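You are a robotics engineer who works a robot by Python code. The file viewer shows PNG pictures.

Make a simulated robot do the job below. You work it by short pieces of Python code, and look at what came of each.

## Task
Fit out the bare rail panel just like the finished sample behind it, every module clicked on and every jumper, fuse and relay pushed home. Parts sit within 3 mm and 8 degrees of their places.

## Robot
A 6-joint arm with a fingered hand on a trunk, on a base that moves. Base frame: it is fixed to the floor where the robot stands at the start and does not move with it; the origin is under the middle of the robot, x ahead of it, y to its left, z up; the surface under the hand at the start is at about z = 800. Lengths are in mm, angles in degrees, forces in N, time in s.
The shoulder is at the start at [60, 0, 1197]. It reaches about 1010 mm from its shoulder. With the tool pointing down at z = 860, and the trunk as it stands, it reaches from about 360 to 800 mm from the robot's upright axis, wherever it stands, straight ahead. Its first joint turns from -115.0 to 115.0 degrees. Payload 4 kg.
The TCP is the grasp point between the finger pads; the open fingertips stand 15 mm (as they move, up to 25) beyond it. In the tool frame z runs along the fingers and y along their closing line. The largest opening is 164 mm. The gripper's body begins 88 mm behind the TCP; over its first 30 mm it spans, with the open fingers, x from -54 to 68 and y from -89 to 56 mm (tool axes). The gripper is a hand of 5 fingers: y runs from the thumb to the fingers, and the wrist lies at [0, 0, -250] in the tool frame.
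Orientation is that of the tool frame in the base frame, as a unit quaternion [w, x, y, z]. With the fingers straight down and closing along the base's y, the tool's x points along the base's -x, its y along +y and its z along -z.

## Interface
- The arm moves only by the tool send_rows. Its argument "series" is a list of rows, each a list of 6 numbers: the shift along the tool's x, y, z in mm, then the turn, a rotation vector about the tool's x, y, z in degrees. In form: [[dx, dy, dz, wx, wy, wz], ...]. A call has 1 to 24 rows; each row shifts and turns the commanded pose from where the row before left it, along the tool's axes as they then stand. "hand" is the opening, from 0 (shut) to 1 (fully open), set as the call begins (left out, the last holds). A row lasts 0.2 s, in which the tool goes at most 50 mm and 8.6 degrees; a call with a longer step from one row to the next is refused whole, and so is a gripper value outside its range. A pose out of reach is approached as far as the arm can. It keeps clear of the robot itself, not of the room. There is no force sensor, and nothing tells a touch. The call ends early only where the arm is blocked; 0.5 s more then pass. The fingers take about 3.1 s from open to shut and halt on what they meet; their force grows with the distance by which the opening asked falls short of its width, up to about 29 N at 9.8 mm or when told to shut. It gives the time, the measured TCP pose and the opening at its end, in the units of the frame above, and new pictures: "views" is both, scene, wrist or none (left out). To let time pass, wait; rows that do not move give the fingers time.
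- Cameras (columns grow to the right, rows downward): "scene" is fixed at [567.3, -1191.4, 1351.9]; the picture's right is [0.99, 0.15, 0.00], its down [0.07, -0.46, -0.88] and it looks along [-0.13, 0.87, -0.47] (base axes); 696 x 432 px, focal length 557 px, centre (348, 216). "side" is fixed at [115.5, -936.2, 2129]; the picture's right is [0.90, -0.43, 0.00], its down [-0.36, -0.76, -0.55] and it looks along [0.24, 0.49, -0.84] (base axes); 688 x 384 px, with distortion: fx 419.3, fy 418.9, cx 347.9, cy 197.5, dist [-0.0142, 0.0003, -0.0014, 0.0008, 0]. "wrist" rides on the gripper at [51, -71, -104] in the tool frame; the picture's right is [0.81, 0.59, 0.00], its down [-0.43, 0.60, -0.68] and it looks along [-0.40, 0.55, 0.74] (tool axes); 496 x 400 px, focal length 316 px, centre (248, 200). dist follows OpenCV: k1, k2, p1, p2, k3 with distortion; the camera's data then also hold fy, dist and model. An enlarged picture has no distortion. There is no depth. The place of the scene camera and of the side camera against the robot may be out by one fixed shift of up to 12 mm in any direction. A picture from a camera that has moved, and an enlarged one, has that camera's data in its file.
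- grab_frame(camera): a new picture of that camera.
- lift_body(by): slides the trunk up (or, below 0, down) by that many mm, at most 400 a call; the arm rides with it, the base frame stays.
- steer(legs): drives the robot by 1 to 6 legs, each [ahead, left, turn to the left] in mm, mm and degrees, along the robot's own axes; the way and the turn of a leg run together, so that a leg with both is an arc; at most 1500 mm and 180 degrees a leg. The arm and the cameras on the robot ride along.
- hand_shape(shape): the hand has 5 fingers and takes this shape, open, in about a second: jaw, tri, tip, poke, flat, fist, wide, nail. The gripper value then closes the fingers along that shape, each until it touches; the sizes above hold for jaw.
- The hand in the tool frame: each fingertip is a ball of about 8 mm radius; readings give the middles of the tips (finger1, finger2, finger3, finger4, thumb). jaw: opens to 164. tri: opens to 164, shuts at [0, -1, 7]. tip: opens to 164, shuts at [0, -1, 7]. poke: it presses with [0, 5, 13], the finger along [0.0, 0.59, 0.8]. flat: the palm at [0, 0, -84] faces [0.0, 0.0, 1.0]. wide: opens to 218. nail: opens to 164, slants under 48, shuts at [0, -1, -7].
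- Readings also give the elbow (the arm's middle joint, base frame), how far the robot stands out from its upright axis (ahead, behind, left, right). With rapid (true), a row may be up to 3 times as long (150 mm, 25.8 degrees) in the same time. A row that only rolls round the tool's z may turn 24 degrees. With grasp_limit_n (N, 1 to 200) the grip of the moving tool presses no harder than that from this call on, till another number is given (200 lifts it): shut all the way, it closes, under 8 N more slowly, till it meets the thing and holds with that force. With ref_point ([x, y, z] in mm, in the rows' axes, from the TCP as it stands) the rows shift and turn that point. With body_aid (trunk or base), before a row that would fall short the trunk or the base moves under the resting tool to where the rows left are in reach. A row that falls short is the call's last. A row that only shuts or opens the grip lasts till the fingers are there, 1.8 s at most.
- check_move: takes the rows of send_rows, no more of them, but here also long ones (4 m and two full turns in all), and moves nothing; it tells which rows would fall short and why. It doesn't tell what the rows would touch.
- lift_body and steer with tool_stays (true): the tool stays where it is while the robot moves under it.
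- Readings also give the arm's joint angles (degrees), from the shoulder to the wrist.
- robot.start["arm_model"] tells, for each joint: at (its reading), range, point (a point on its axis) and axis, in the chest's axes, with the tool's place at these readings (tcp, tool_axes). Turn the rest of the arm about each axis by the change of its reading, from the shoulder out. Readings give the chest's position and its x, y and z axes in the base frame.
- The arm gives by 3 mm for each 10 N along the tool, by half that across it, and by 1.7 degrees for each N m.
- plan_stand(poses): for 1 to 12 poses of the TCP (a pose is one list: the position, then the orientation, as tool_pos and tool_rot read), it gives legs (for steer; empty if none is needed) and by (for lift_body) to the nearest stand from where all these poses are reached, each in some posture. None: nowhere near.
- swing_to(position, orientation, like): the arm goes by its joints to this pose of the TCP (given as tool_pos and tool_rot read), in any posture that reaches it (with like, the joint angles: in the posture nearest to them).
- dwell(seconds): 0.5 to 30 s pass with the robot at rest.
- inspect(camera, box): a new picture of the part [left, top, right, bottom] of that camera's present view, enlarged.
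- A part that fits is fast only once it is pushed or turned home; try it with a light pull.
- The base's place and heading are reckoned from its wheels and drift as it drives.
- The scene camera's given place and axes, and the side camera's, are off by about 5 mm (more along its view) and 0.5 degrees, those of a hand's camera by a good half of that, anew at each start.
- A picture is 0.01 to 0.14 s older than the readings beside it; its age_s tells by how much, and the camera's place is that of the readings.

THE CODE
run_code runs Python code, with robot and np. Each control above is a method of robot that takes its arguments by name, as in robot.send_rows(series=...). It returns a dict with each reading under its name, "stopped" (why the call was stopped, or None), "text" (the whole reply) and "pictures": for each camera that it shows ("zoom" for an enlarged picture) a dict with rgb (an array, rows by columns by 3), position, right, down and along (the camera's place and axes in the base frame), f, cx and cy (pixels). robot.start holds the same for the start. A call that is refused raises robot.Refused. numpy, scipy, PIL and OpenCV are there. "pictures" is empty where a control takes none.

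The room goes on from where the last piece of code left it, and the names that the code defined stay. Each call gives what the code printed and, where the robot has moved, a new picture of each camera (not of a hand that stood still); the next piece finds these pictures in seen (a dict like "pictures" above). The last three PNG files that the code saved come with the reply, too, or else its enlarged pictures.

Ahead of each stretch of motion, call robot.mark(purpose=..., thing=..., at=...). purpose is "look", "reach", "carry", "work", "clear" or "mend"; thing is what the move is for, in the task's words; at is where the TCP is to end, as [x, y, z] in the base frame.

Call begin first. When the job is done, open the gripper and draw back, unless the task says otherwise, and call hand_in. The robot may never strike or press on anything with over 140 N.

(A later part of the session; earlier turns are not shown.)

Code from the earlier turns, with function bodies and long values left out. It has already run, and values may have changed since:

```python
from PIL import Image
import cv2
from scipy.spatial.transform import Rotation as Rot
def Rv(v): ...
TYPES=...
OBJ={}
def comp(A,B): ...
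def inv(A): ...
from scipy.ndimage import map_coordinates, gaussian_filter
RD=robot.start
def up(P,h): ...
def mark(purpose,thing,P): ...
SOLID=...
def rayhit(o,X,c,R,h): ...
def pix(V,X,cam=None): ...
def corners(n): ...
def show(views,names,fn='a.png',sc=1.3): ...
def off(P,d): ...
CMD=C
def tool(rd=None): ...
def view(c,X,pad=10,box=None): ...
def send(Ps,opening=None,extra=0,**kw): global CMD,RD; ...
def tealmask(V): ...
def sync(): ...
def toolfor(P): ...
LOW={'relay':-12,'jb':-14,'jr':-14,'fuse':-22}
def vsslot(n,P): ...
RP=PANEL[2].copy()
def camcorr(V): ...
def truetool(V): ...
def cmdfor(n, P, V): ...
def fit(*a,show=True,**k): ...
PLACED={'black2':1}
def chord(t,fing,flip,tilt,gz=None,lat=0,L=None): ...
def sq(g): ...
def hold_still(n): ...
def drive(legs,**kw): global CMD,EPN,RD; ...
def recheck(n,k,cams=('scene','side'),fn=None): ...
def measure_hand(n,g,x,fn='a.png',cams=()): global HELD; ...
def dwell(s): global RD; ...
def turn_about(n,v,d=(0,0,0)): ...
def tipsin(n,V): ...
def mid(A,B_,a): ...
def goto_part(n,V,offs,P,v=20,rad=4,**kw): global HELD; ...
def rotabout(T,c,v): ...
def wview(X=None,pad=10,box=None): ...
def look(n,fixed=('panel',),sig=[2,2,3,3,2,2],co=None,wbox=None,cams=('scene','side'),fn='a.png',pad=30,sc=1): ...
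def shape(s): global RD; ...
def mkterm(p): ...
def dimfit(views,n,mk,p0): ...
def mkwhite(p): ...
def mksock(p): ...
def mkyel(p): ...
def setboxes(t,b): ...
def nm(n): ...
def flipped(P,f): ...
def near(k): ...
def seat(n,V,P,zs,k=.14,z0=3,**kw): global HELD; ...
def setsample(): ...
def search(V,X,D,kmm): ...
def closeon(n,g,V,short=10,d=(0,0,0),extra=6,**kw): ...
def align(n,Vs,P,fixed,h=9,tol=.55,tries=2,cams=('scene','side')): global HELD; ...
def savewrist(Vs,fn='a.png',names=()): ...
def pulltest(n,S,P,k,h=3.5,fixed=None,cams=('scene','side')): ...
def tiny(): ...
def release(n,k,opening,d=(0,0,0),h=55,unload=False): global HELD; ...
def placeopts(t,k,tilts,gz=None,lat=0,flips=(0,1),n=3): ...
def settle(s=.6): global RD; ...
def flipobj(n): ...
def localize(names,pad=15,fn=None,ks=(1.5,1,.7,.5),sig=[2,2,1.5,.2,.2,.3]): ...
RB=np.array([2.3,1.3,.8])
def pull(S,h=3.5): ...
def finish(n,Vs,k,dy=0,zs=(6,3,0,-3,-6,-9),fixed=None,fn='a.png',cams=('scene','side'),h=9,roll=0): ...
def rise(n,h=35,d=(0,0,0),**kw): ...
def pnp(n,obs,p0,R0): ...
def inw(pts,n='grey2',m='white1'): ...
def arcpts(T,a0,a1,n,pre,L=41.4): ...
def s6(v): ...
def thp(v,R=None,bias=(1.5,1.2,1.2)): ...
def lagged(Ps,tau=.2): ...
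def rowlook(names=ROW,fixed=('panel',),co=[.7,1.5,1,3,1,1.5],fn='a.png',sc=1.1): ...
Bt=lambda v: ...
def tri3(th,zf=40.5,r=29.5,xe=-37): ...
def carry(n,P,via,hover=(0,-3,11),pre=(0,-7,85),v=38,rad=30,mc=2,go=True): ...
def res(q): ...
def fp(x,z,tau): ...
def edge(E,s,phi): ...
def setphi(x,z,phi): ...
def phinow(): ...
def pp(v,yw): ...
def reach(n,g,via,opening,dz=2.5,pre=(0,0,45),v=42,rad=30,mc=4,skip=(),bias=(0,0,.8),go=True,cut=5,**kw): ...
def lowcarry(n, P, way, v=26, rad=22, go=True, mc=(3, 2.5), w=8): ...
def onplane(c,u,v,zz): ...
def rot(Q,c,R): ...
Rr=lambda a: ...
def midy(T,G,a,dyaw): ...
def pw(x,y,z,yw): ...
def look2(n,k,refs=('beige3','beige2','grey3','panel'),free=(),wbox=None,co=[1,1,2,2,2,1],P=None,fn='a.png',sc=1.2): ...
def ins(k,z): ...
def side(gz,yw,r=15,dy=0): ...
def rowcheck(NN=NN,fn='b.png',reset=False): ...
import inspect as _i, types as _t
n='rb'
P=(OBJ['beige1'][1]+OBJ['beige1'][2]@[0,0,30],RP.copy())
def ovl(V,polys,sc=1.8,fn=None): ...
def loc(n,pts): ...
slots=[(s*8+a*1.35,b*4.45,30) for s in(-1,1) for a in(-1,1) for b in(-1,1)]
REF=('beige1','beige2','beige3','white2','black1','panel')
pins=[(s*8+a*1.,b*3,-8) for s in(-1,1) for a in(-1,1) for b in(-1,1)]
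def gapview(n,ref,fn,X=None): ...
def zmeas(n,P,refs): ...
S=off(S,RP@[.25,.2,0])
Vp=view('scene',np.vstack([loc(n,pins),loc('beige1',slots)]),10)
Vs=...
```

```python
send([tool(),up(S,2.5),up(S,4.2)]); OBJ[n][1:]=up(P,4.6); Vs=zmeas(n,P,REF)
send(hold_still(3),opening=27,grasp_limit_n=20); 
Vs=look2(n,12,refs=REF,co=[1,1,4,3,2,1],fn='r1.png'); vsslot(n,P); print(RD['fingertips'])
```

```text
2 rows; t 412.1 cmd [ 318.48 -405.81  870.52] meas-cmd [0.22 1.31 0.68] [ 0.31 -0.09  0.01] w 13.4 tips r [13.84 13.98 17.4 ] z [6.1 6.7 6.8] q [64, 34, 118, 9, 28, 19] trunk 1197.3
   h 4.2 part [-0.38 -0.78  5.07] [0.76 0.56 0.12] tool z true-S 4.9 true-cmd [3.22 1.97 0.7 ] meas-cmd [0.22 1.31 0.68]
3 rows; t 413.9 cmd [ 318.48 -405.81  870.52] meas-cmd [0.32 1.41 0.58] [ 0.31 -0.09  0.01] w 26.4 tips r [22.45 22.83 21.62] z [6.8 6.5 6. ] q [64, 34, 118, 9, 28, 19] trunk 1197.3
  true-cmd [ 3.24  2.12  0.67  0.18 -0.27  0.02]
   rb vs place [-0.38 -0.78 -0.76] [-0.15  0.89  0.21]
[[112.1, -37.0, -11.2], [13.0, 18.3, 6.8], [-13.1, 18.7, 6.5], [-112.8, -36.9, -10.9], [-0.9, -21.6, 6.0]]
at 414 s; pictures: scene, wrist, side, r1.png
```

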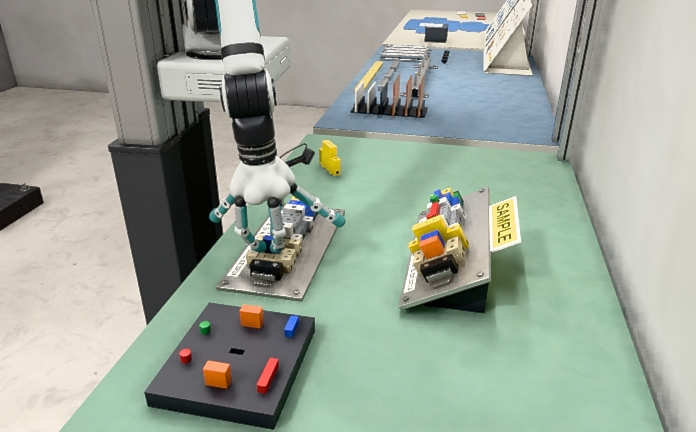

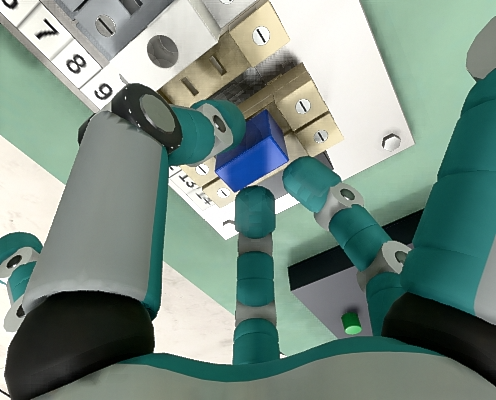

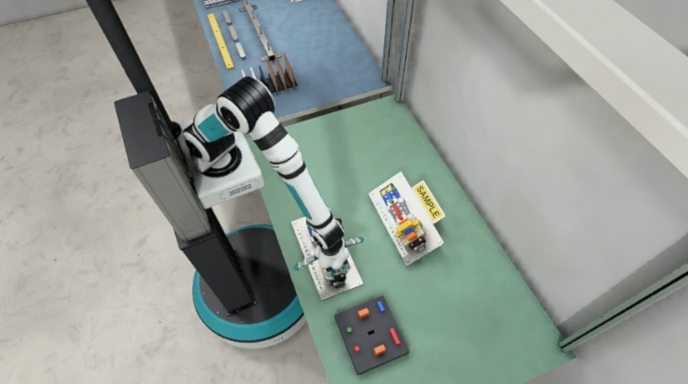

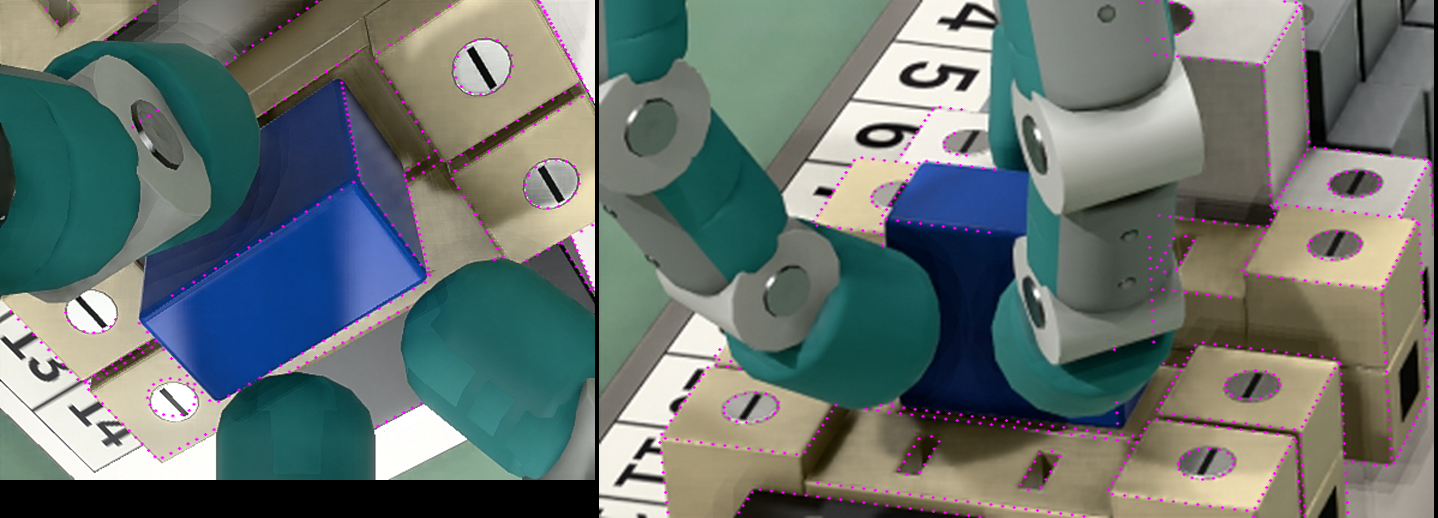

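```python
HELD=None; PLACED['rb']=12
TYPES['sock']['boxes']=[(78,17.2,7,30),(78,17.2,30,34)]
print(TYPES['fuse'],TYPES['white'],TYPES['term'],TYPES['jr'],OBJ['fg'],OBJ['fr'])
n='fg'; OBJ[n][2]=RP.copy(); OBJ['fr'][2]=RP.copy(); g=side(10,180,14.5,0)
G=reach(n,g,[(0,0,40),(300,-500,915,0)],30,dz=3,pre=(0,0,40),bias=(2.3,3,0),go=False,cut=6)
```

```text
{'boxes': [(15, 15, 0, 13)], 'L': 15, 'gz': 9, 'top': 13} {'boxes': [(69.6, 17.2, 6.3, 32), (35.9, 17.2, 32, 54)], 'L': 36, 'gz': 47, 'top': 54} {'boxes': [(57.5, 17.15, 6.25, 31.9), (39.7, 17.15, 31.9, 46)], 'L': 40, 'gz': 41.5, 'top': 46} {'boxes': [(50, 12, 0, 13)], 'L': 50, 'gz': 9, 'top': 13} ['fuse', array([ 279.1 , -606.24,  825.83]), array([[ 1.  ,  0.06, -0.  ],
       [-0.06,  1.  ,  0.  ],
       [ 0.  ,  0.  ,  1.  ]])] ['fuse', array([ 275.44, -666.08,  825.93]), array([[ 1.  ,  0.06, -0.  ],
       [-0.06,  1.  ,  0.  ],
       [ 0.  , -0.  ,  1.  ]])]
10 hand [(5.0, 'tray', 'f3t', 18), (8.8, 'jb', 'f1', 18), (19.1, 'o1', 'f1', 18)] target [(3.6, 'fg', 'f3t', 15)] q4 [9, 5, 1, 0, 0] q5 [28, 36, 43, 43, 43] q6 [20, 21, 20, 19, 19] ikerr 0.0
at 414 s; pictures: none, as the robot has not moved
```

```python
G=reach(n,g,[(0,0,40),(300,-500,915,0)],31,dz=3,pre=(0,0,42),bias=(2.3,3,0),cut=6,mc=3); settle(.5)
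V,x=localize(['fg','fr','o1','o2'],fn='r1.png')
```

```text
10 hand [(5.0, 'tray', 'f3t', 18), (8.8, 'jb', 'f1', 18), (19.1, 'o1', 'f1', 18)] target [(4.1, 'fg', 'f3t', 15)] q4 [9, 5, 1, 0, 0] q5 [28, 36, 44, 43, 43] q6 [20, 21, 20, 19, 19] ikerr 0.0
9 rows; t 416.1 cmd [ 276.8  -609.24  845.83] meas-cmd [ 1.8   1.44 -2.23] [ 0.34 -0.01 -0.09] w 30.1 tips r [22.9  23.24 23.61] z [7.6 6.9 7.9] q [74, 56, 80, 0, 43, 19] trunk 1195.6
 resid [(wrist, fg, 34, 0.13), (wrist, fr, 32, 0.26), (wrist, o1, 73, 0.05), (wrist, o2, 24, 0.13)]
  true-cmd [ 4.85  2.43 -1.41  0.1  -0.    0.02] yaw -3.5
at 417 s; pictures: scene, wrist, side, r1.png
```

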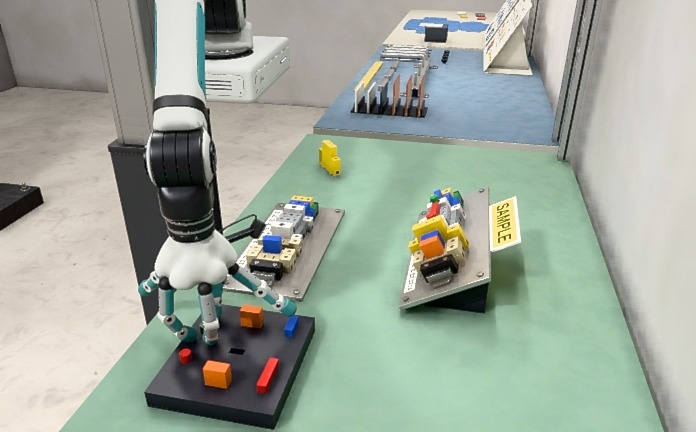

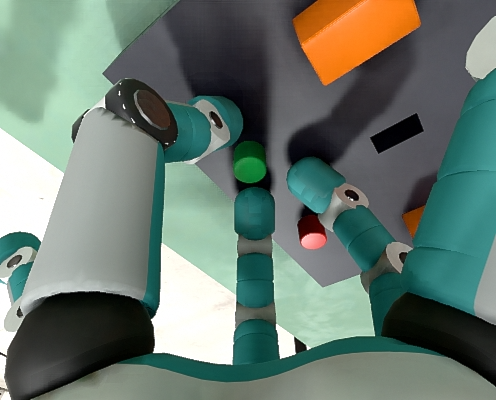

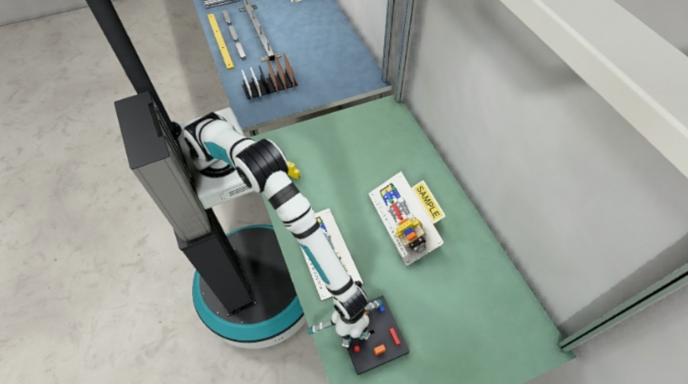

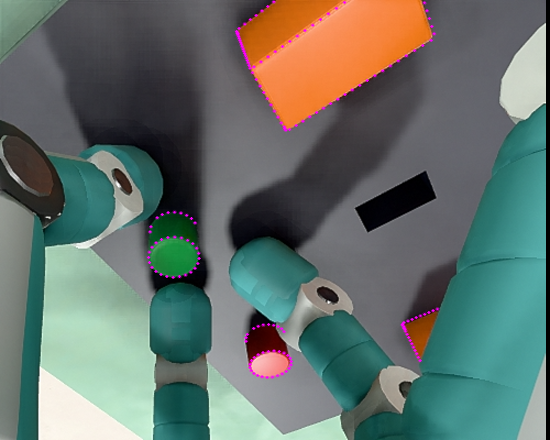

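```python
closeon(n,g,V,short=13,d=(0,0,-.7),extra=4,grasp_limit_n=14); print(RD['fingertips'])
Vs=measure_hand(n,g,x,'r2.png',cams=('scene',)); print(OBJ[n])
```

```text
corr [-2.58  0.41 -2.29]
1 rows; t 417.2 cmd [ 274.25 -608.67  843.55] meas-cmd [ 3.15  0.77 -0.75] [ 0.33 -0.12 -0.07] w 30.1 tips r [22.9  22.78 23.61] z [7.6 7.  7.9] q [74, 56, 80, 0, 43, 19] trunk 1195.6
5 rows; t 419.3 cmd [ 274.25 -608.67  843.55] meas-cmd [ 2.95  1.07 -0.55] [ 0.33 -0.01 -0.07] w 7.7 tips r [13.88 11.57 13.01] z [7.3 7.3 7.9] q [74, 56, 80, 0, 43, 19] trunk 1195.6
[[98.0, -31.6, 1.2], [8.6, 10.9, 7.3], [-6.3, 9.7, 7.3], [-98.0, -32.8, 1.0], [0.4, -13.0, 7.9]]
 resid [(wrist, fg, 10, 0.04)]
  in hand vs plan: shift [0.08 0.1  0.03] turn [ 1.11  0.33 -0.38]
['fuse', array([ 279.15, -605.96,  825.17]), array([[ 1.  ,  0.07,  0.  ],
       [-0.07,  1.  , -0.02],
       [-0.01,  0.02,  1.  ]])]
at 419 s; pictures: scene, wrist, side, r2.png
```

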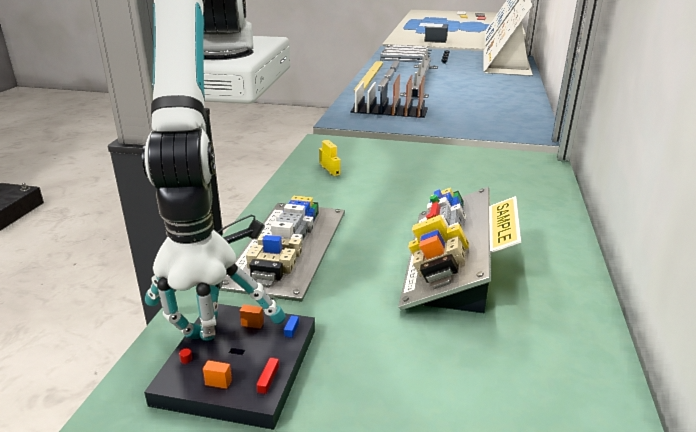

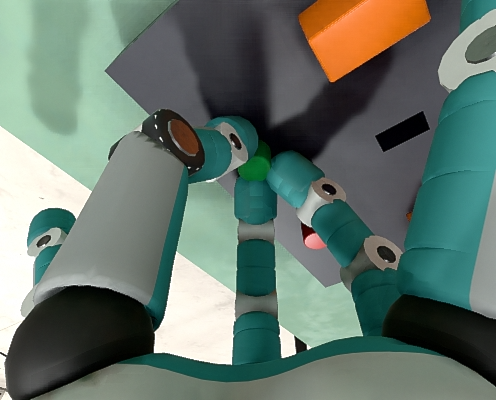

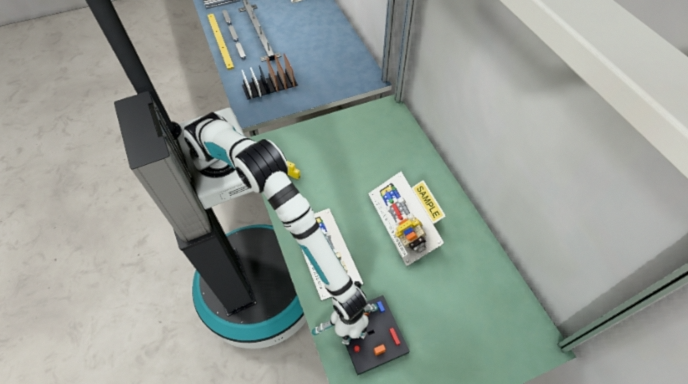

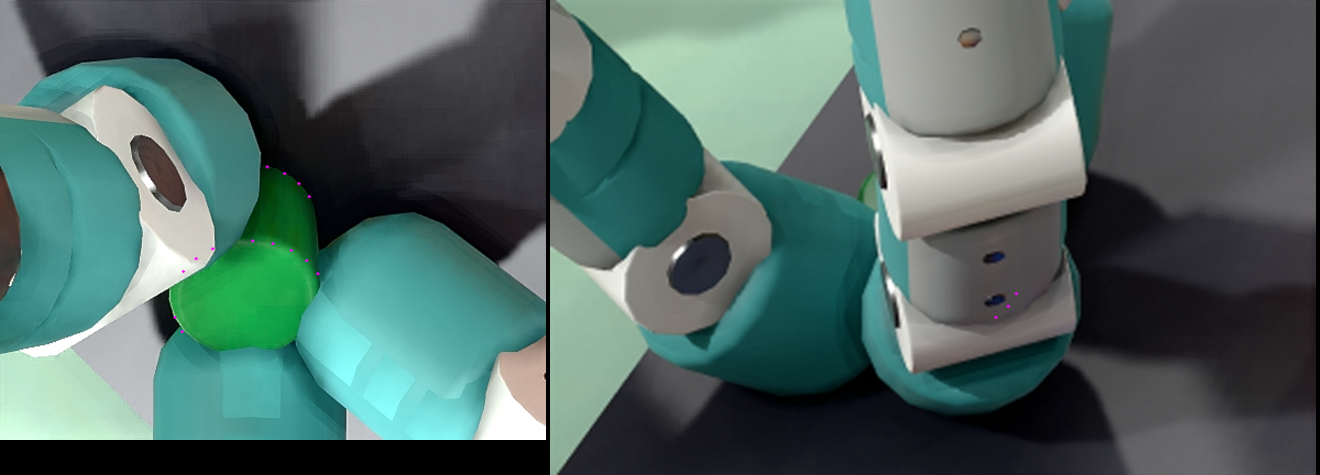

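```python
T=tool(); mark('carry',nm(n),off(toolfor(ins(5,54)),-RB))
send([T]+[up(T,h) for h in (3,8,15,24,38,54,66,70)]); settle(.5); sync(); print(RD['fingertips'])
X=np.vstack([corners(n),corners(n)-[0,0,25]]); Vp=view('scene',X,8); Vw=wview(X,8); Vq=view('side',X,8)
Image.fromarray(np.hstack([cv2.resize(v['rgb'],(int(v['rgb'].shape[1]*450/v['rgb'].shape[0]),450),interpolation=cv2.INTER_CUBIC) for v in (Vp,Vw,Vq)])).save('r1.png')
```

```text
8 rows; t 421.4 cmd [ 274.25 -608.67  913.55] meas-cmd [ 1.55  2.97 -2.45] [ 0.33 -0.12 -0.07] w 7.6 tips r [13.88 11.57 13.01] z [7.3 7.3 7.9] q [74, 48, 83, 0, 48, 18] trunk 1195.6
[[89.2, -28.6, 4.8], [8.6, 10.9, 7.3], [-6.3, 9.7, 7.3], [-88.7, -28.7, 5.3], [0.4, -13.0, 7.9]]
at 422 s; pictures: scene, wrist, side
```

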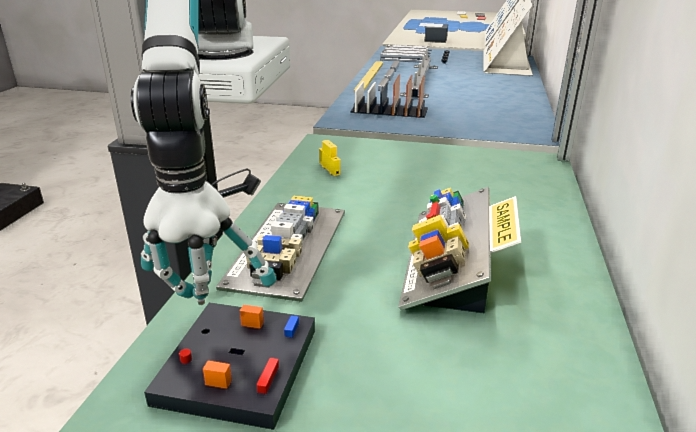

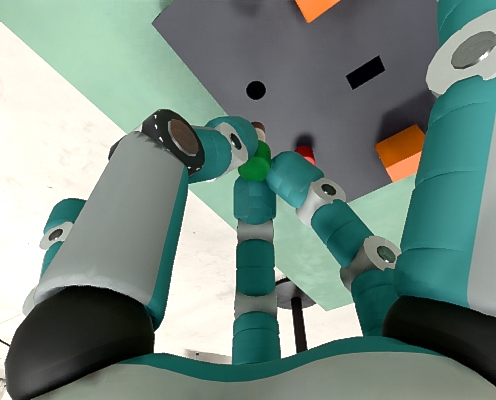

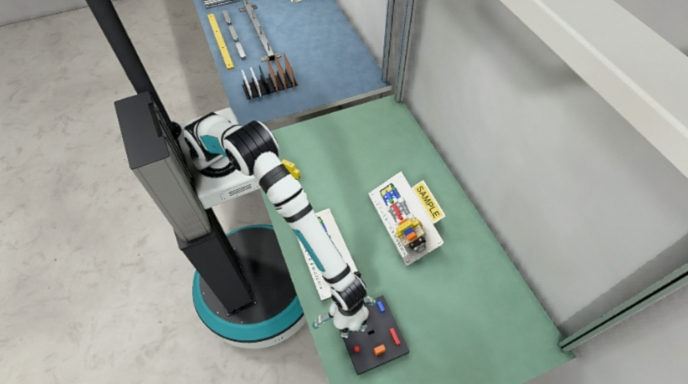

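```python
print([v['rgb'].shape for v in (Vp,Vw,Vq)])
body=[(4.75*np.cos(a),4.75*np.sin(a),z) for a in np.arange(0,6.28,.39) for z in(-22,)]; cap=[(7.5*np.cos(a),7.5*np.sin(a),z) for a in np.arange(0,6.28,.39) for z in(0,13)]
OBJ[n][1:]=comp(tool(),HELD[1]); OBJ[n][1]+=[3.5,4,-1.5]
Vw['cam']=(Vw['cam'][0]+[3.5,4,-1.5],Vw['cam'][1])
ovl(Vp,[(loc(n,body),(255,0,255)),(loc(n,cap),(0,255,255))],1.6,'r2.png'); ovl(Vw,[(loc(n,body),(255,0,255)),(loc(n,cap),(0,255,255))],1.8,'r3.png');
```

```text
[(432, 696, 3), (400, 496, 3), (382, 688, 3)]
at 422 s; pictures: r2.png, r3.png
```

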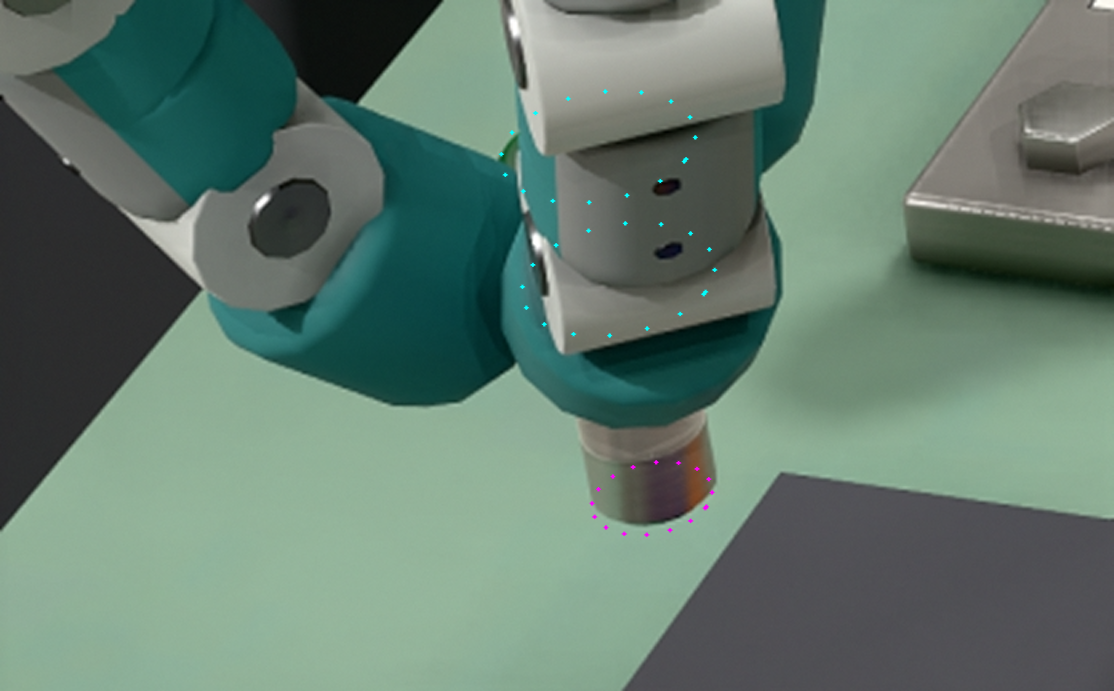

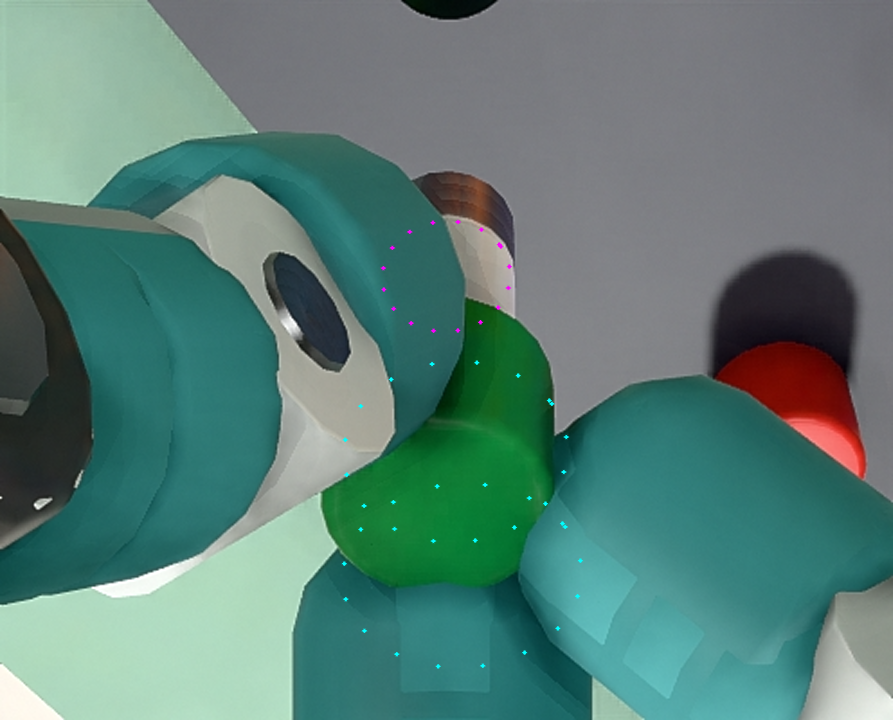

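```python
FL=22.
def fusepts(V,p,R,L):
    o=R.T@(V['cam'][0]-p); a0=np.arctan2(o[1],o[0]); Pl=[];Dl=[]
    def ring(r,z,half,m=24):
        for a in (a0+np.linspace(-1.45,1.45,m//2) if half else np.linspace(0,2*np.pi,m,endpoint=False)): Pl.append((r*np.cos(a),r*np.sin(a),z,z<-1)); Dl.append((-np.sin(a),np.cos(a),0))
    def sil(r,z0,z1):
        for s in(-1,1):
            a=a0+s*np.arccos(r/np.hypot(*o[:2]))
            for z in np.arange(z0,z1,1.2): Pl.append((r*np.cos(a),r*np.sin(a),z,0)); Dl.append((0,0,1))
    ring(7.35,12.9,False,36); ring(7.45,0.1,True,36); sil(7.5,1.5,12); sil(5,-L+1,-1); ring(5,-L,True,30)
    Pl=np.array(Pl,float); Dl=np.array(Dl,float); Q=Pl[:,:3]; m=np.ones(len(Q),bool)
    for z in np.linspace(0,13,8):
        t=(z-Q[:,2])/(o[2]-Q[:,2]); q=Q+t[:,None]*(o-Q); m&=~((Q[:,2]<0)&(np.hypot(q[:,0],q[:,1])<8))
    X=p+Q@R.T; oc=V['cam'][0]
    for k in OBJ:
        if OBJ[k][0]=='fuse' or np.linalg.norm(OBJ[k][1]-p)>150: continue
        t,pp_,RR=OBJ[k]
        for c,h in SOLID[t]: m&=~rayhit(oc,X,pp_+RR@c,RR,h)
    u=pix(V,X); tm=cv2.dilate(tealmask(V),np.ones((5,5),np.uint8)); m&=map_coordinates(tm,[u[:,1],u[:,0]],order=0,cval=1)==0
    # cap points must have cap colour next to them
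    hsv=cv2.cvtColor(V['rgb'],cv2.COLOR_RGB2HSV); col=(hsv[...,1]>120)&(((hsv[...,0]>45)&(hsv[...,0]<78))|(hsv[...,0]<8)|(hsv[...,0]>170)); s=V['f']/np.linalg.norm(p-oc); k=int(2*s)*2+1
    col=cv2.dilate(col.astype(np.uint8),np.ones((k,k),np.uint8)); m&=(Q[:,2]<0)|(map_coordinates(col,[u[:,1],u[:,0]],order=0,cval=0)>0)
    C,Rr=V['hand']; d=X-oc; l=np.linalg.norm(d,axis=1); d=d/l[:,None]; t=np.clip(d@(C-oc).T,0,l[:,None]-12); dist=np.linalg.norm(oc+d[:,None]*t[:,:,None]-C[None],axis=2); m&=~(dist<Rr[None]-4).any(1)
    return Pl[m],Dl[m]
def fusefit(Vs,n,ks=(2,1.5,1,.7,.5),sL=.01,fn='r1.png',sc=1.2):
    global FL
    _,p0,R0=OBJ[n]; x=np.zeros(6); sig=np.array([2,2,2,4,4,sL]); a=np.array([0,0,10.])
    def st(x): R=R0@Rv([x[3],x[4],0]); return p0+R0@a+x[:3]-R@a,R,FL+x[5]
    for k in ks:
        p,R,L=st(x); Mm=[]
        for V in Vs:
            Pl,Dl=fusepts(V,p,R,L)
            if len(Pl)<3: continue
            u,nn,s,ok,w=search(V,p+Pl[:,:3]@R.T,Dl@R.T,k); Mm.append((V,Pl[ok],u[ok],nn[ok],s[ok],w[ok],L))
        def rs(x):
            p,R,L=st(x); return [((pix(V,p+(Pl[:,:3]-np.outer(Pl[:,3],[0,0,L-L0]))@R.T)-u)*nn).sum(1)/s for V,Pl,u,nn,s,w,L0 in Mm]
        for it in range(3):
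            r0=np.concatenate(rs(x)); w=np.concatenate([m[5] for m in Mm])/np.sqrt(1+(r0/(.15+.2*k))**2)/.5
            J=np.stack([(np.concatenate(rs(x+1e-3*e))-r0)/1e-3 for e in np.eye(6)],1)*w[:,None]; x=x-np.linalg.solve(J.T@J+np.diag(1/sig**2),J.T@(r0*w)+x/sig**2)
    p,R,L=st(x); OBJ[n][1:]=[p,R]; print('  fuse',[(m[0]['c'],len(r),round(float(np.median(abs(r))),2)) for m,r in zip(Mm,rs(x)) if len(r)],'L',round(L,2),'axis',np.degrees(RP.T@R[:,2])[:2],'p',p)
    if sL>.1: FL=L
    if fn:
        ims=[ovl(V,[(p+fusepts(V,p,R,L)[0][:,:3]@R.T,(255,0,255))],sc) for V in Vs[:2]]; h=max(i.shape[0] for i in ims); Image.fromarray(np.hstack([np.pad(i,((0,h-i.shape[0]),(0,4),(0,0))) for i in ims])).save(fn)
W=wview(box=[0,0,496,400]); print(camcorr(W)); fit([W],{},['o1','o2','fr'],camsig=[2,2,2,.12,.12,.12],ks=(2.5,2,1.2,.7),show='r'); print(camcorr(W))
OBJ[n][1:]=comp(truetool(W),HELD[1]); X=loc(n,body+cap); Vw=wview(X,5); Vw['cam']=W['cam']; Vp=view('scene',X,5); Vq=view('side',X,5)
fusefit([Vw,Vp,Vq],n,sL=2,fn='r1.png',sc=1.15)
```

```text
[ 1.35  3.07 -2.45  0.33 -0.12 -0.07]
 resid [(wrist, o1, 29, 0.07), (wrist, o2, 69, 0.14), (wrist, fr, 16, 0.2)]
[ 3.66  3.32 -1.42  0.32 -0.13 -0.01]
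  fuse [('wrist', 40, 0.06), ('scene', 28, 0.09)] L 20.25 axis [-1.45  0.14] p [ 278.09 -604.95  895.32]
at 422 s; pictures: r1.png
```

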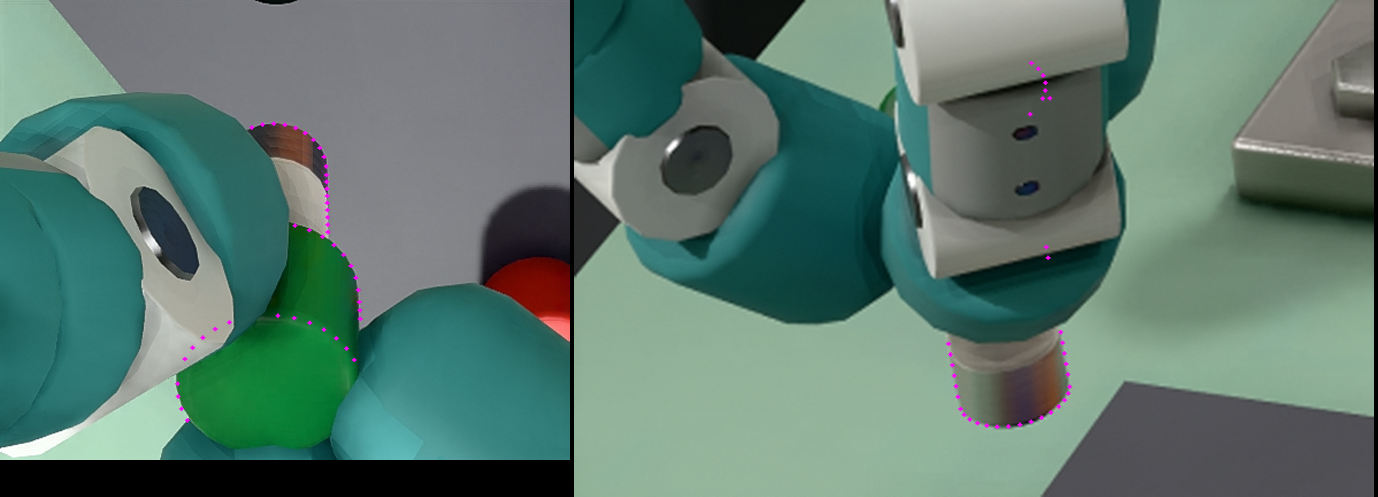

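```python
FL=20.; LOW['fuse']=-20
import re
src=_i.getsource(fusepts).replace("col=cv2.dilate(col.astype(np.uint8),","col=cv2.dilate(cv2.morphologyEx(col.astype(np.uint8),cv2.MORPH_OPEN,np.ones((k//2*1+1,k//2*1+1),np.uint8)),")
exec(src)
HELD=(n,comp(inv(truetool(W)),OBJ[n][1:]))
def seatpose(m,z): return OBJ[m][1]+OBJ[m][2]@[0,0,z],OBJ[m][2].copy()
P=seatpose('white1',54); print(P[0],ins(5,54)[0],Rot.from_matrix(RP.T@P[1]).as_euler('xyz',degrees=True))
lowcarry(n,P,[(290,-540,912,-3.5),('r',0,-12,48),('r',0,0,25)],v=38,rad=25,mc=(3,1))
def refit(refs,free=(),X=None):
    W=wview(box=[0,0,496,400]); d=np.array(RD['tool_pos'])-CMD[0]+[1.7,.8,.8]-camcorr(W)[:3]; W['cam']=(W['cam'][0]+d*.7,W['cam'][1])
    fit([W],{},list(refs),camsig=[2,2,2,.12,.12,.12],ks=(2.5,2,1.2,.7),show=False)
    Wz=wview(X,6); Wz['cam']=W['cam']; Sc=view('scene',X,8); Sd=view('side',X,10)
    if free:
        Sw=view('scene',np.vstack([corners(m) for m in free]),10); fit([W,Wz,Sw,Sd],{m:[.7,.7,.5,1,1,1] for m in free},[r for r in refs if r not in free],camsig=[1,1,1,.1,.1,.1],ks=(1,.7,.5),show=False)
    print('  true-cmd',camcorr(W)); return [Wz,Sc,Sd,W]
REF=('white1','grey2','grey3','blue1','blue2','earth','grey1','panel')
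def fuselook(n,m,fn='r1.png',free=True,z=None):
    Vs=refit(REF,(m,) if free else (),np.vstack([loc(n,body+cap),loc(m,[(-8,-8,54),(8,8,54)])])); OBJ[n][1:]=comp(truetool(Vs[3]),HELD[1])
    fusefit(Vs[:3],n,fn=None); Pq_=seatpose(m,54); b=Pq_[1].T@(loc(n,[(0,0,-FL)])[0]-Pq_[0]); c=Pq_[1].T@(OBJ[n][1]-Pq_[0]); print('  tip vs hole',b,'cap vs seat',c,'tilt',np.degrees(Pq_[1].T@OBJ[n][2][:,2])[:2])
    if fn:
        hole=loc(m,[(5.4*np.cos(a),5.4*np.sin(a),54) for a in np.arange(0,6.28,.26)]); ims=[ovl(V,[(OBJ[n][1]+fusepts(V,*OBJ[n][1:],FL)[0][:,:3]@OBJ[n][2].T,(255,0,255)),(hole,(0,255,255))],1.15) for V in Vs[:2]]; h=max(i.shape[0] for i in ims); Image.fromarray(np.hstack([np.pad(i,((0,h-i.shape[0]),(0,4),(0,0))) for i in ims])).save(fn)
    return Vs,b,c
Vs,b,c=fuselook(n,'white1','r2.png')
```

```text
[ 330.52 -274.46  863.33] [ 329.64 -273.68  863.4 ] [ 0.68  1.11 -0.23]
12 hand [(26.3, 'white1', 'tht', 25), (33.6, 'grey2', 'f2t', 25), (34.7, 'blue1', 'tht', 25), (35.9, 'grey3', 'f2t', 25)] part [(5.5, 'white1', 26), (13.4, 'grey2', 26), (14.5, 'blue1', 26), (22.8, 'grey3', 21)] q5 [49, 41, 32, 25] q6 [19, 27, 39, 46] ikerr 0.0
11 rows; t 425.2 cmd [ 328.77 -276.44  904.33] meas-cmd [2.53 1.04 0.27] [ 0.25 -0.01 -0.15] w 7.5 tips r [12.01 13.32 13.01] z [5.9 7.5 7.9] q [49, 20, 136, -2, 25, 46] trunk 1196.5
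  true-cmd [ 5.39  3.36  2.17  0.08 -0.02  0.32]
  fuse [('wrist', 40, 0.05), ('scene', 39, 0.09), ('side', 8, 0.1)] L 20.0 axis [ 0.08 -0.7 ] p [ 333.23 -273.17  888.  ]
  tip vs hole [2.6  1.38 5.02] cap vs seat [ 2.29  1.26 25.02] tilt [-0.88 -0.33]
at 426 s; pictures: scene, wrist, side, r2.png
```

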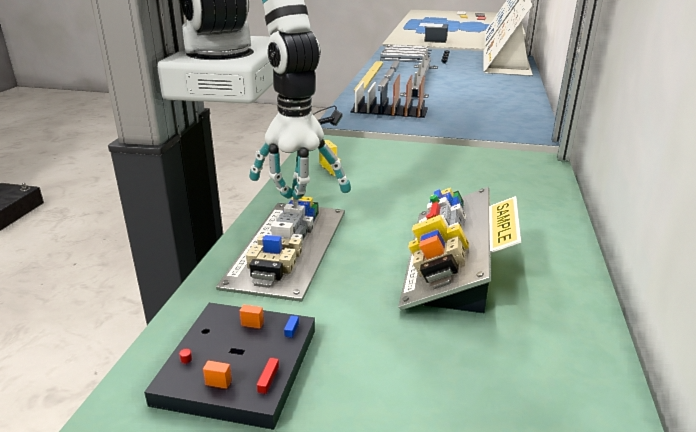

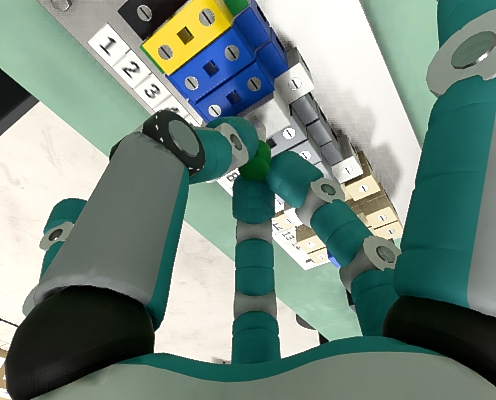

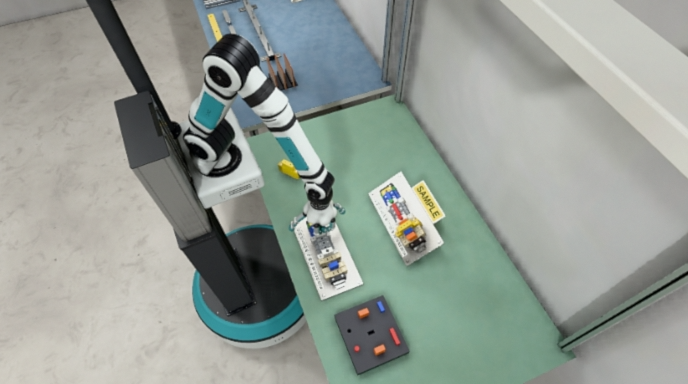

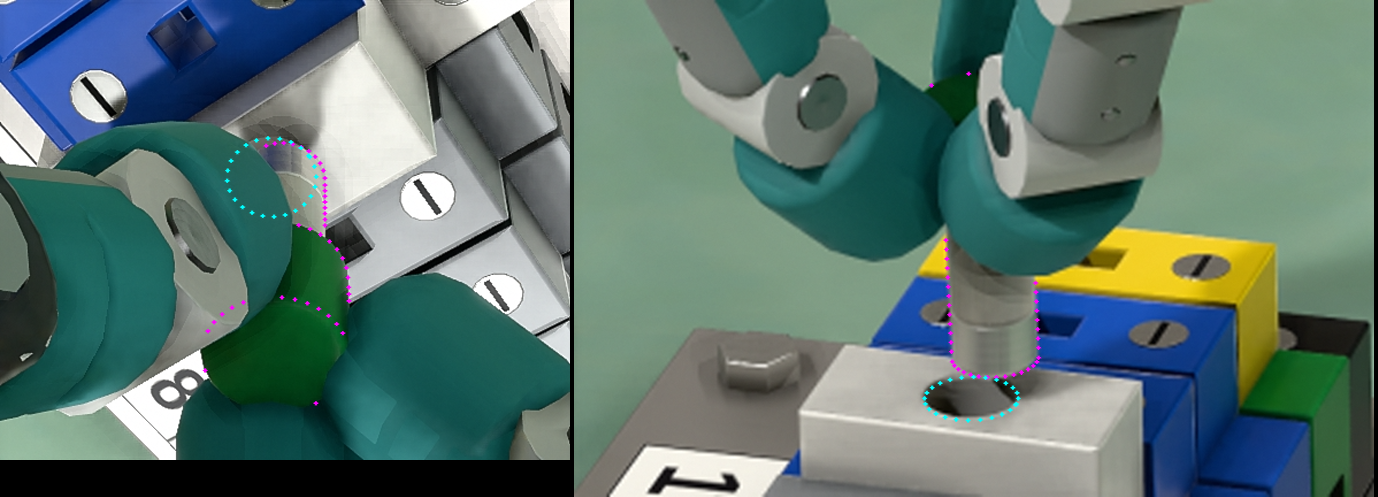

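```python
def fuseP(n,m):
    p,R=seatpose(m,54); a=OBJ[n][2][:,2]; v=np.cross(a,R[:,2]); return p,Rv(np.degrees(v))@OBJ[n][2]
def along(S,P,h): return off(S,P[1][:,2]*h)
def retarget(n,P,V):
    global HELD
    S=cmdfor(n,P,V); return S
P=fuseP(n,'white1'); mark('work',nm(n),toolfor(P))
HELD=(n,comp(inv(truetool(Vs[3])),OBJ[n][1:])); S=cmdfor(n,P,Vs[3]); T=tool(); E=along(S,P,22); send([T,((T[0]+E[0])/2,S[1]),E]); OBJ[n][1:]=along(P,P,22)
Vs,b,c=fuselook(n,'white1','r1.png',free=False)
```

```text
2 rows; t 426.6 cmd [ 326.64 -277.48  901.32] meas-cmd [1.56 1.28 0.18] [ 0.32 -0.1  -0.03] w 7.5 tips r [12.01 13.32 13.01] z [5.9 7.5 7.9] q [49, 21, 135, -3, 25, 47] trunk 1196.5
  true-cmd [ 4.16  2.47  0.8   0.14 -0.01  0.26]
  fuse [('wrist', 37, 0.05), ('scene', 40, 0.09), ('side', 8, 0.11)] L 20.0 axis [ 0.97 -0.32] p [ 329.6  -275.13  883.75]
  tip vs hole [-1.15 -0.96  0.74] cap vs seat [-1.15 -0.95 20.74] tilt [0.01 0.04]
at 427 s; pictures: scene, wrist, side, r1.png
```

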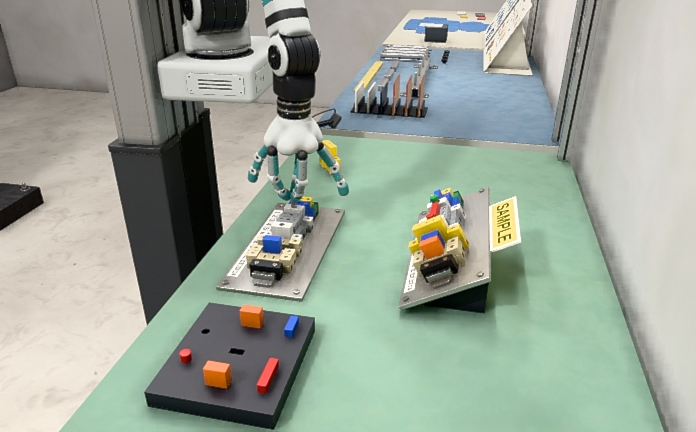

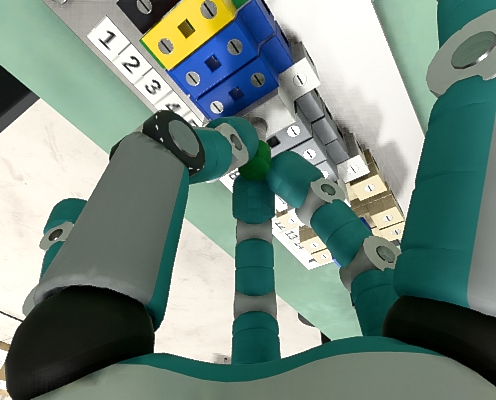

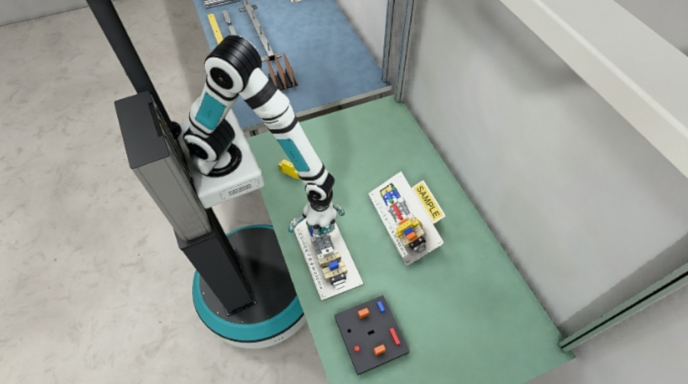

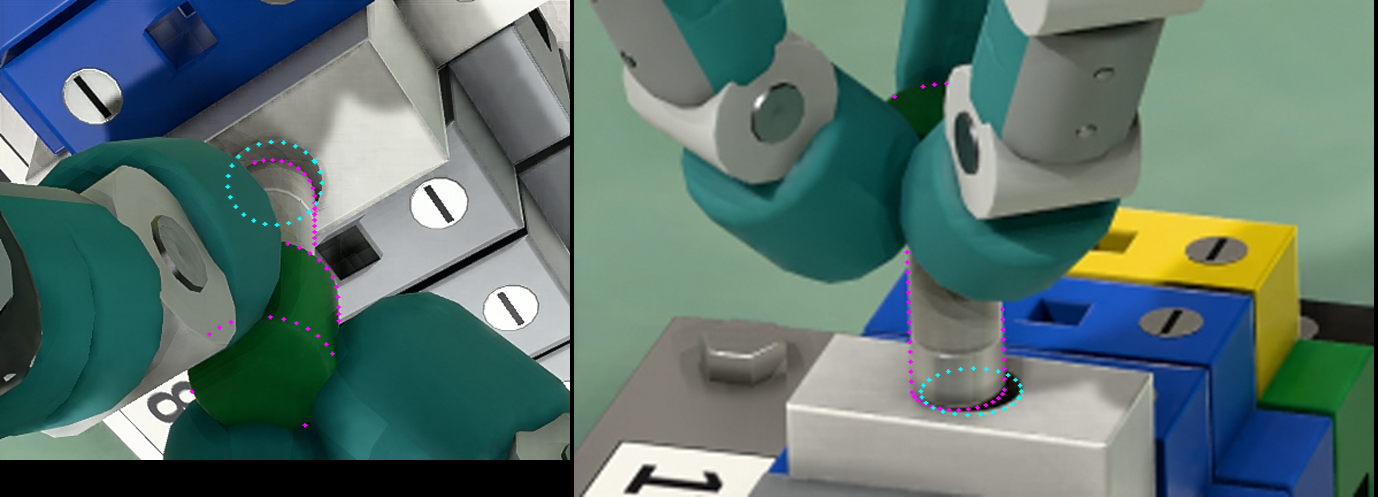

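```python
HELD=(n,comp(inv(truetool(Vs[3])),OBJ[n][1:])); S=cmdfor(n,P,Vs[3]); S=(S[0],tool()[1]); send([tool(),along(S,P,20.9)]); OBJ[n][1:]=along(P,P,20.9)
Vs,b,c=fuselook(n,'white1','r2.png',free=False)
if np.hypot(*b[:2])<.7:
    S=off(S,-P[1]@[b[0]*.6,b[1]*.6,0]); send([tool(),along(S,P,19.5),along(S,P,17.5)]); OBJ[n][1:]=along(P,P,17.5); Vs,b,c=fuselook(n,'white1','r1.png',free=False)
```

```text
1 rows; t 427.3 cmd [ 327.84 -276.67  901.47] meas-cmd [ 1.86  0.37 -0.57] [ 0.32 -0.1  -0.03] w 7.5 tips r [12.01 13.32 13.01] z [5.9 7.5 7.9] q [49, 21, 136, -3, 25, 47] trunk 1196.5
  true-cmd [ 3.11  2.92  0.37  0.13 -0.02  0.25]
  fuse [('wrist', 38, 0.08), ('scene', 40, 0.12), ('side', 7, 0.04)] L 20.0 axis [ 1.03 -0.66] p [ 329.77 -273.94  883.42]
  tip vs hole [-1.06  0.36  0.39] cap vs seat [-1.04  0.25 20.39] tilt [ 0.07 -0.3 ]
at 427 s; pictures: scene, wrist, side, r2.png
```

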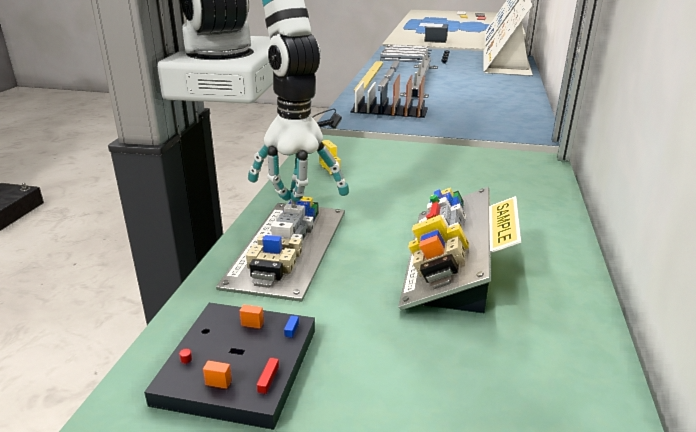

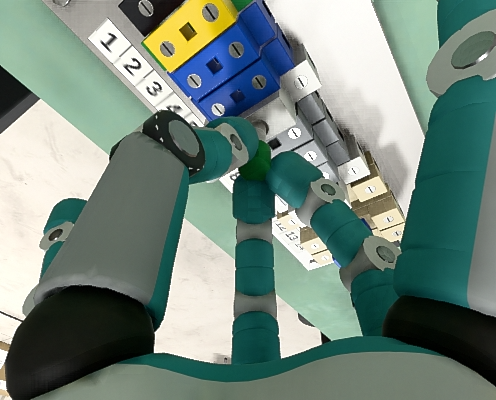

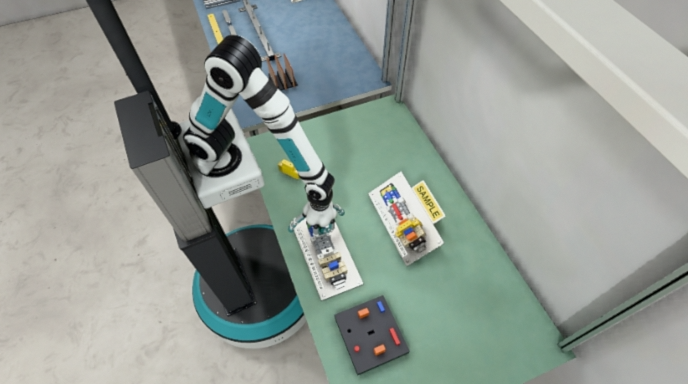

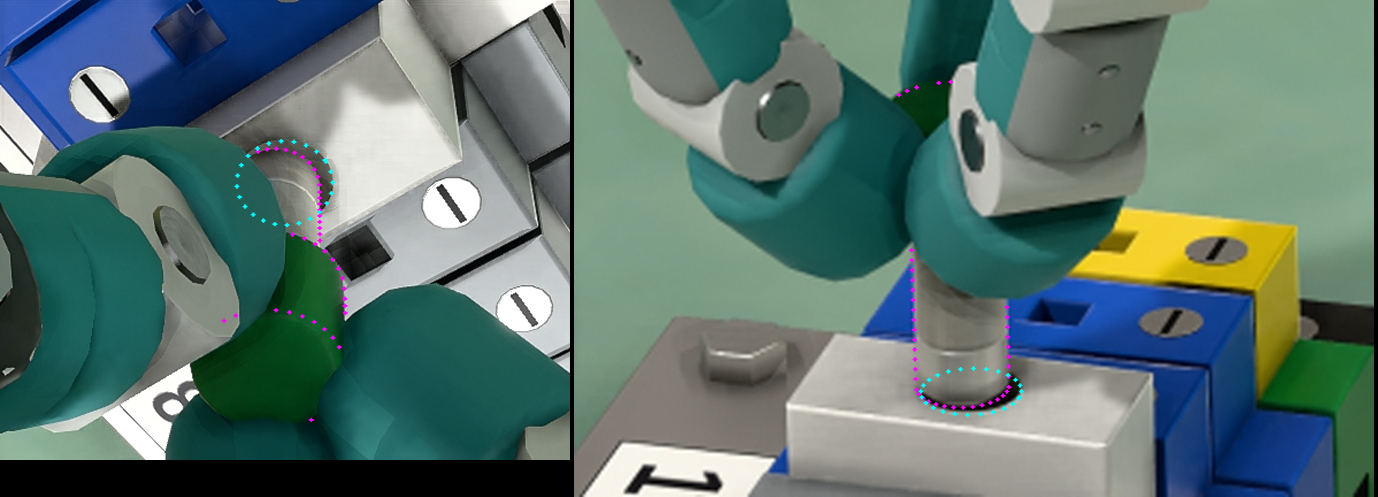

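```python
S=off(S,RP@[.85,-.15,0]); send([tool(),along(S,P,20.9)]); OBJ[n][1:]=along(P,P,20.5)
Vs,b,c=fuselook(n,'white1','r2.png',free=False)
if np.hypot(*b[:2])<.7:
    S=off(S,-P[1]@[b[0]*.5,b[1]*.5,0]); send([tool(),along(S,P,19.7),along(S,P,18)]); OBJ[n][1:]=along(P,P,17.5); Vs,b,c=fuselook(n,'white1','r1.png',free=False)
```

```text
1 rows; t 428.0 cmd [ 328.68 -276.87  901.47] meas-cmd [ 2.02  1.17 -0.17] [ 0.32 -0.1  -0.03] w 7.6 tips r [12.01 13.32 13.01] z [5.9 7.5 7.9] q [49, 21, 135, -3, 25, 47] trunk 1196.5
  true-cmd [ 3.26  2.76  1.15  0.16 -0.03  0.26]
  fuse [('wrist', 39, 0.08), ('scene', 41, 0.28), ('side', 8, 0.13)] L 20.0 axis [ 1.24 -0.4 ] p [ 330.71 -274.45  883.83]
  tip vs hole [-0.18 -0.19  0.82] cap vs seat [-0.08 -0.2  20.82] tilt [ 0.28 -0.03]
2 rows; t 428.9 cmd [ 328.73 -276.76  898.57] meas-cmd [ 1.67  2.66 -1.47] [ 0.32 -0.1  -0.03] w 7.4 tips r [11.96 12.93 13.01] z [7.2 7.2 7.9] q [49, 22, 136, -3, 24, 48] trunk 1196.5
  true-cmd [ 3.2   3.51  0.43  0.26 -0.11  0.23]
  fuse [('wrist', 28, 0.05), ('scene', 21, 0.11), ('side', 7, 0.06)] L 20.0 axis [ 0.99 -0.57] p [ 330.84 -273.53  880.64]
  tip vs hole [ 0.04  0.78 -2.37] cap vs seat [ 0.05  0.71 17.63] tilt [ 0.03 -0.21]
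at 429 s; pictures: scene, wrist, side, r2.png, r1.png
```

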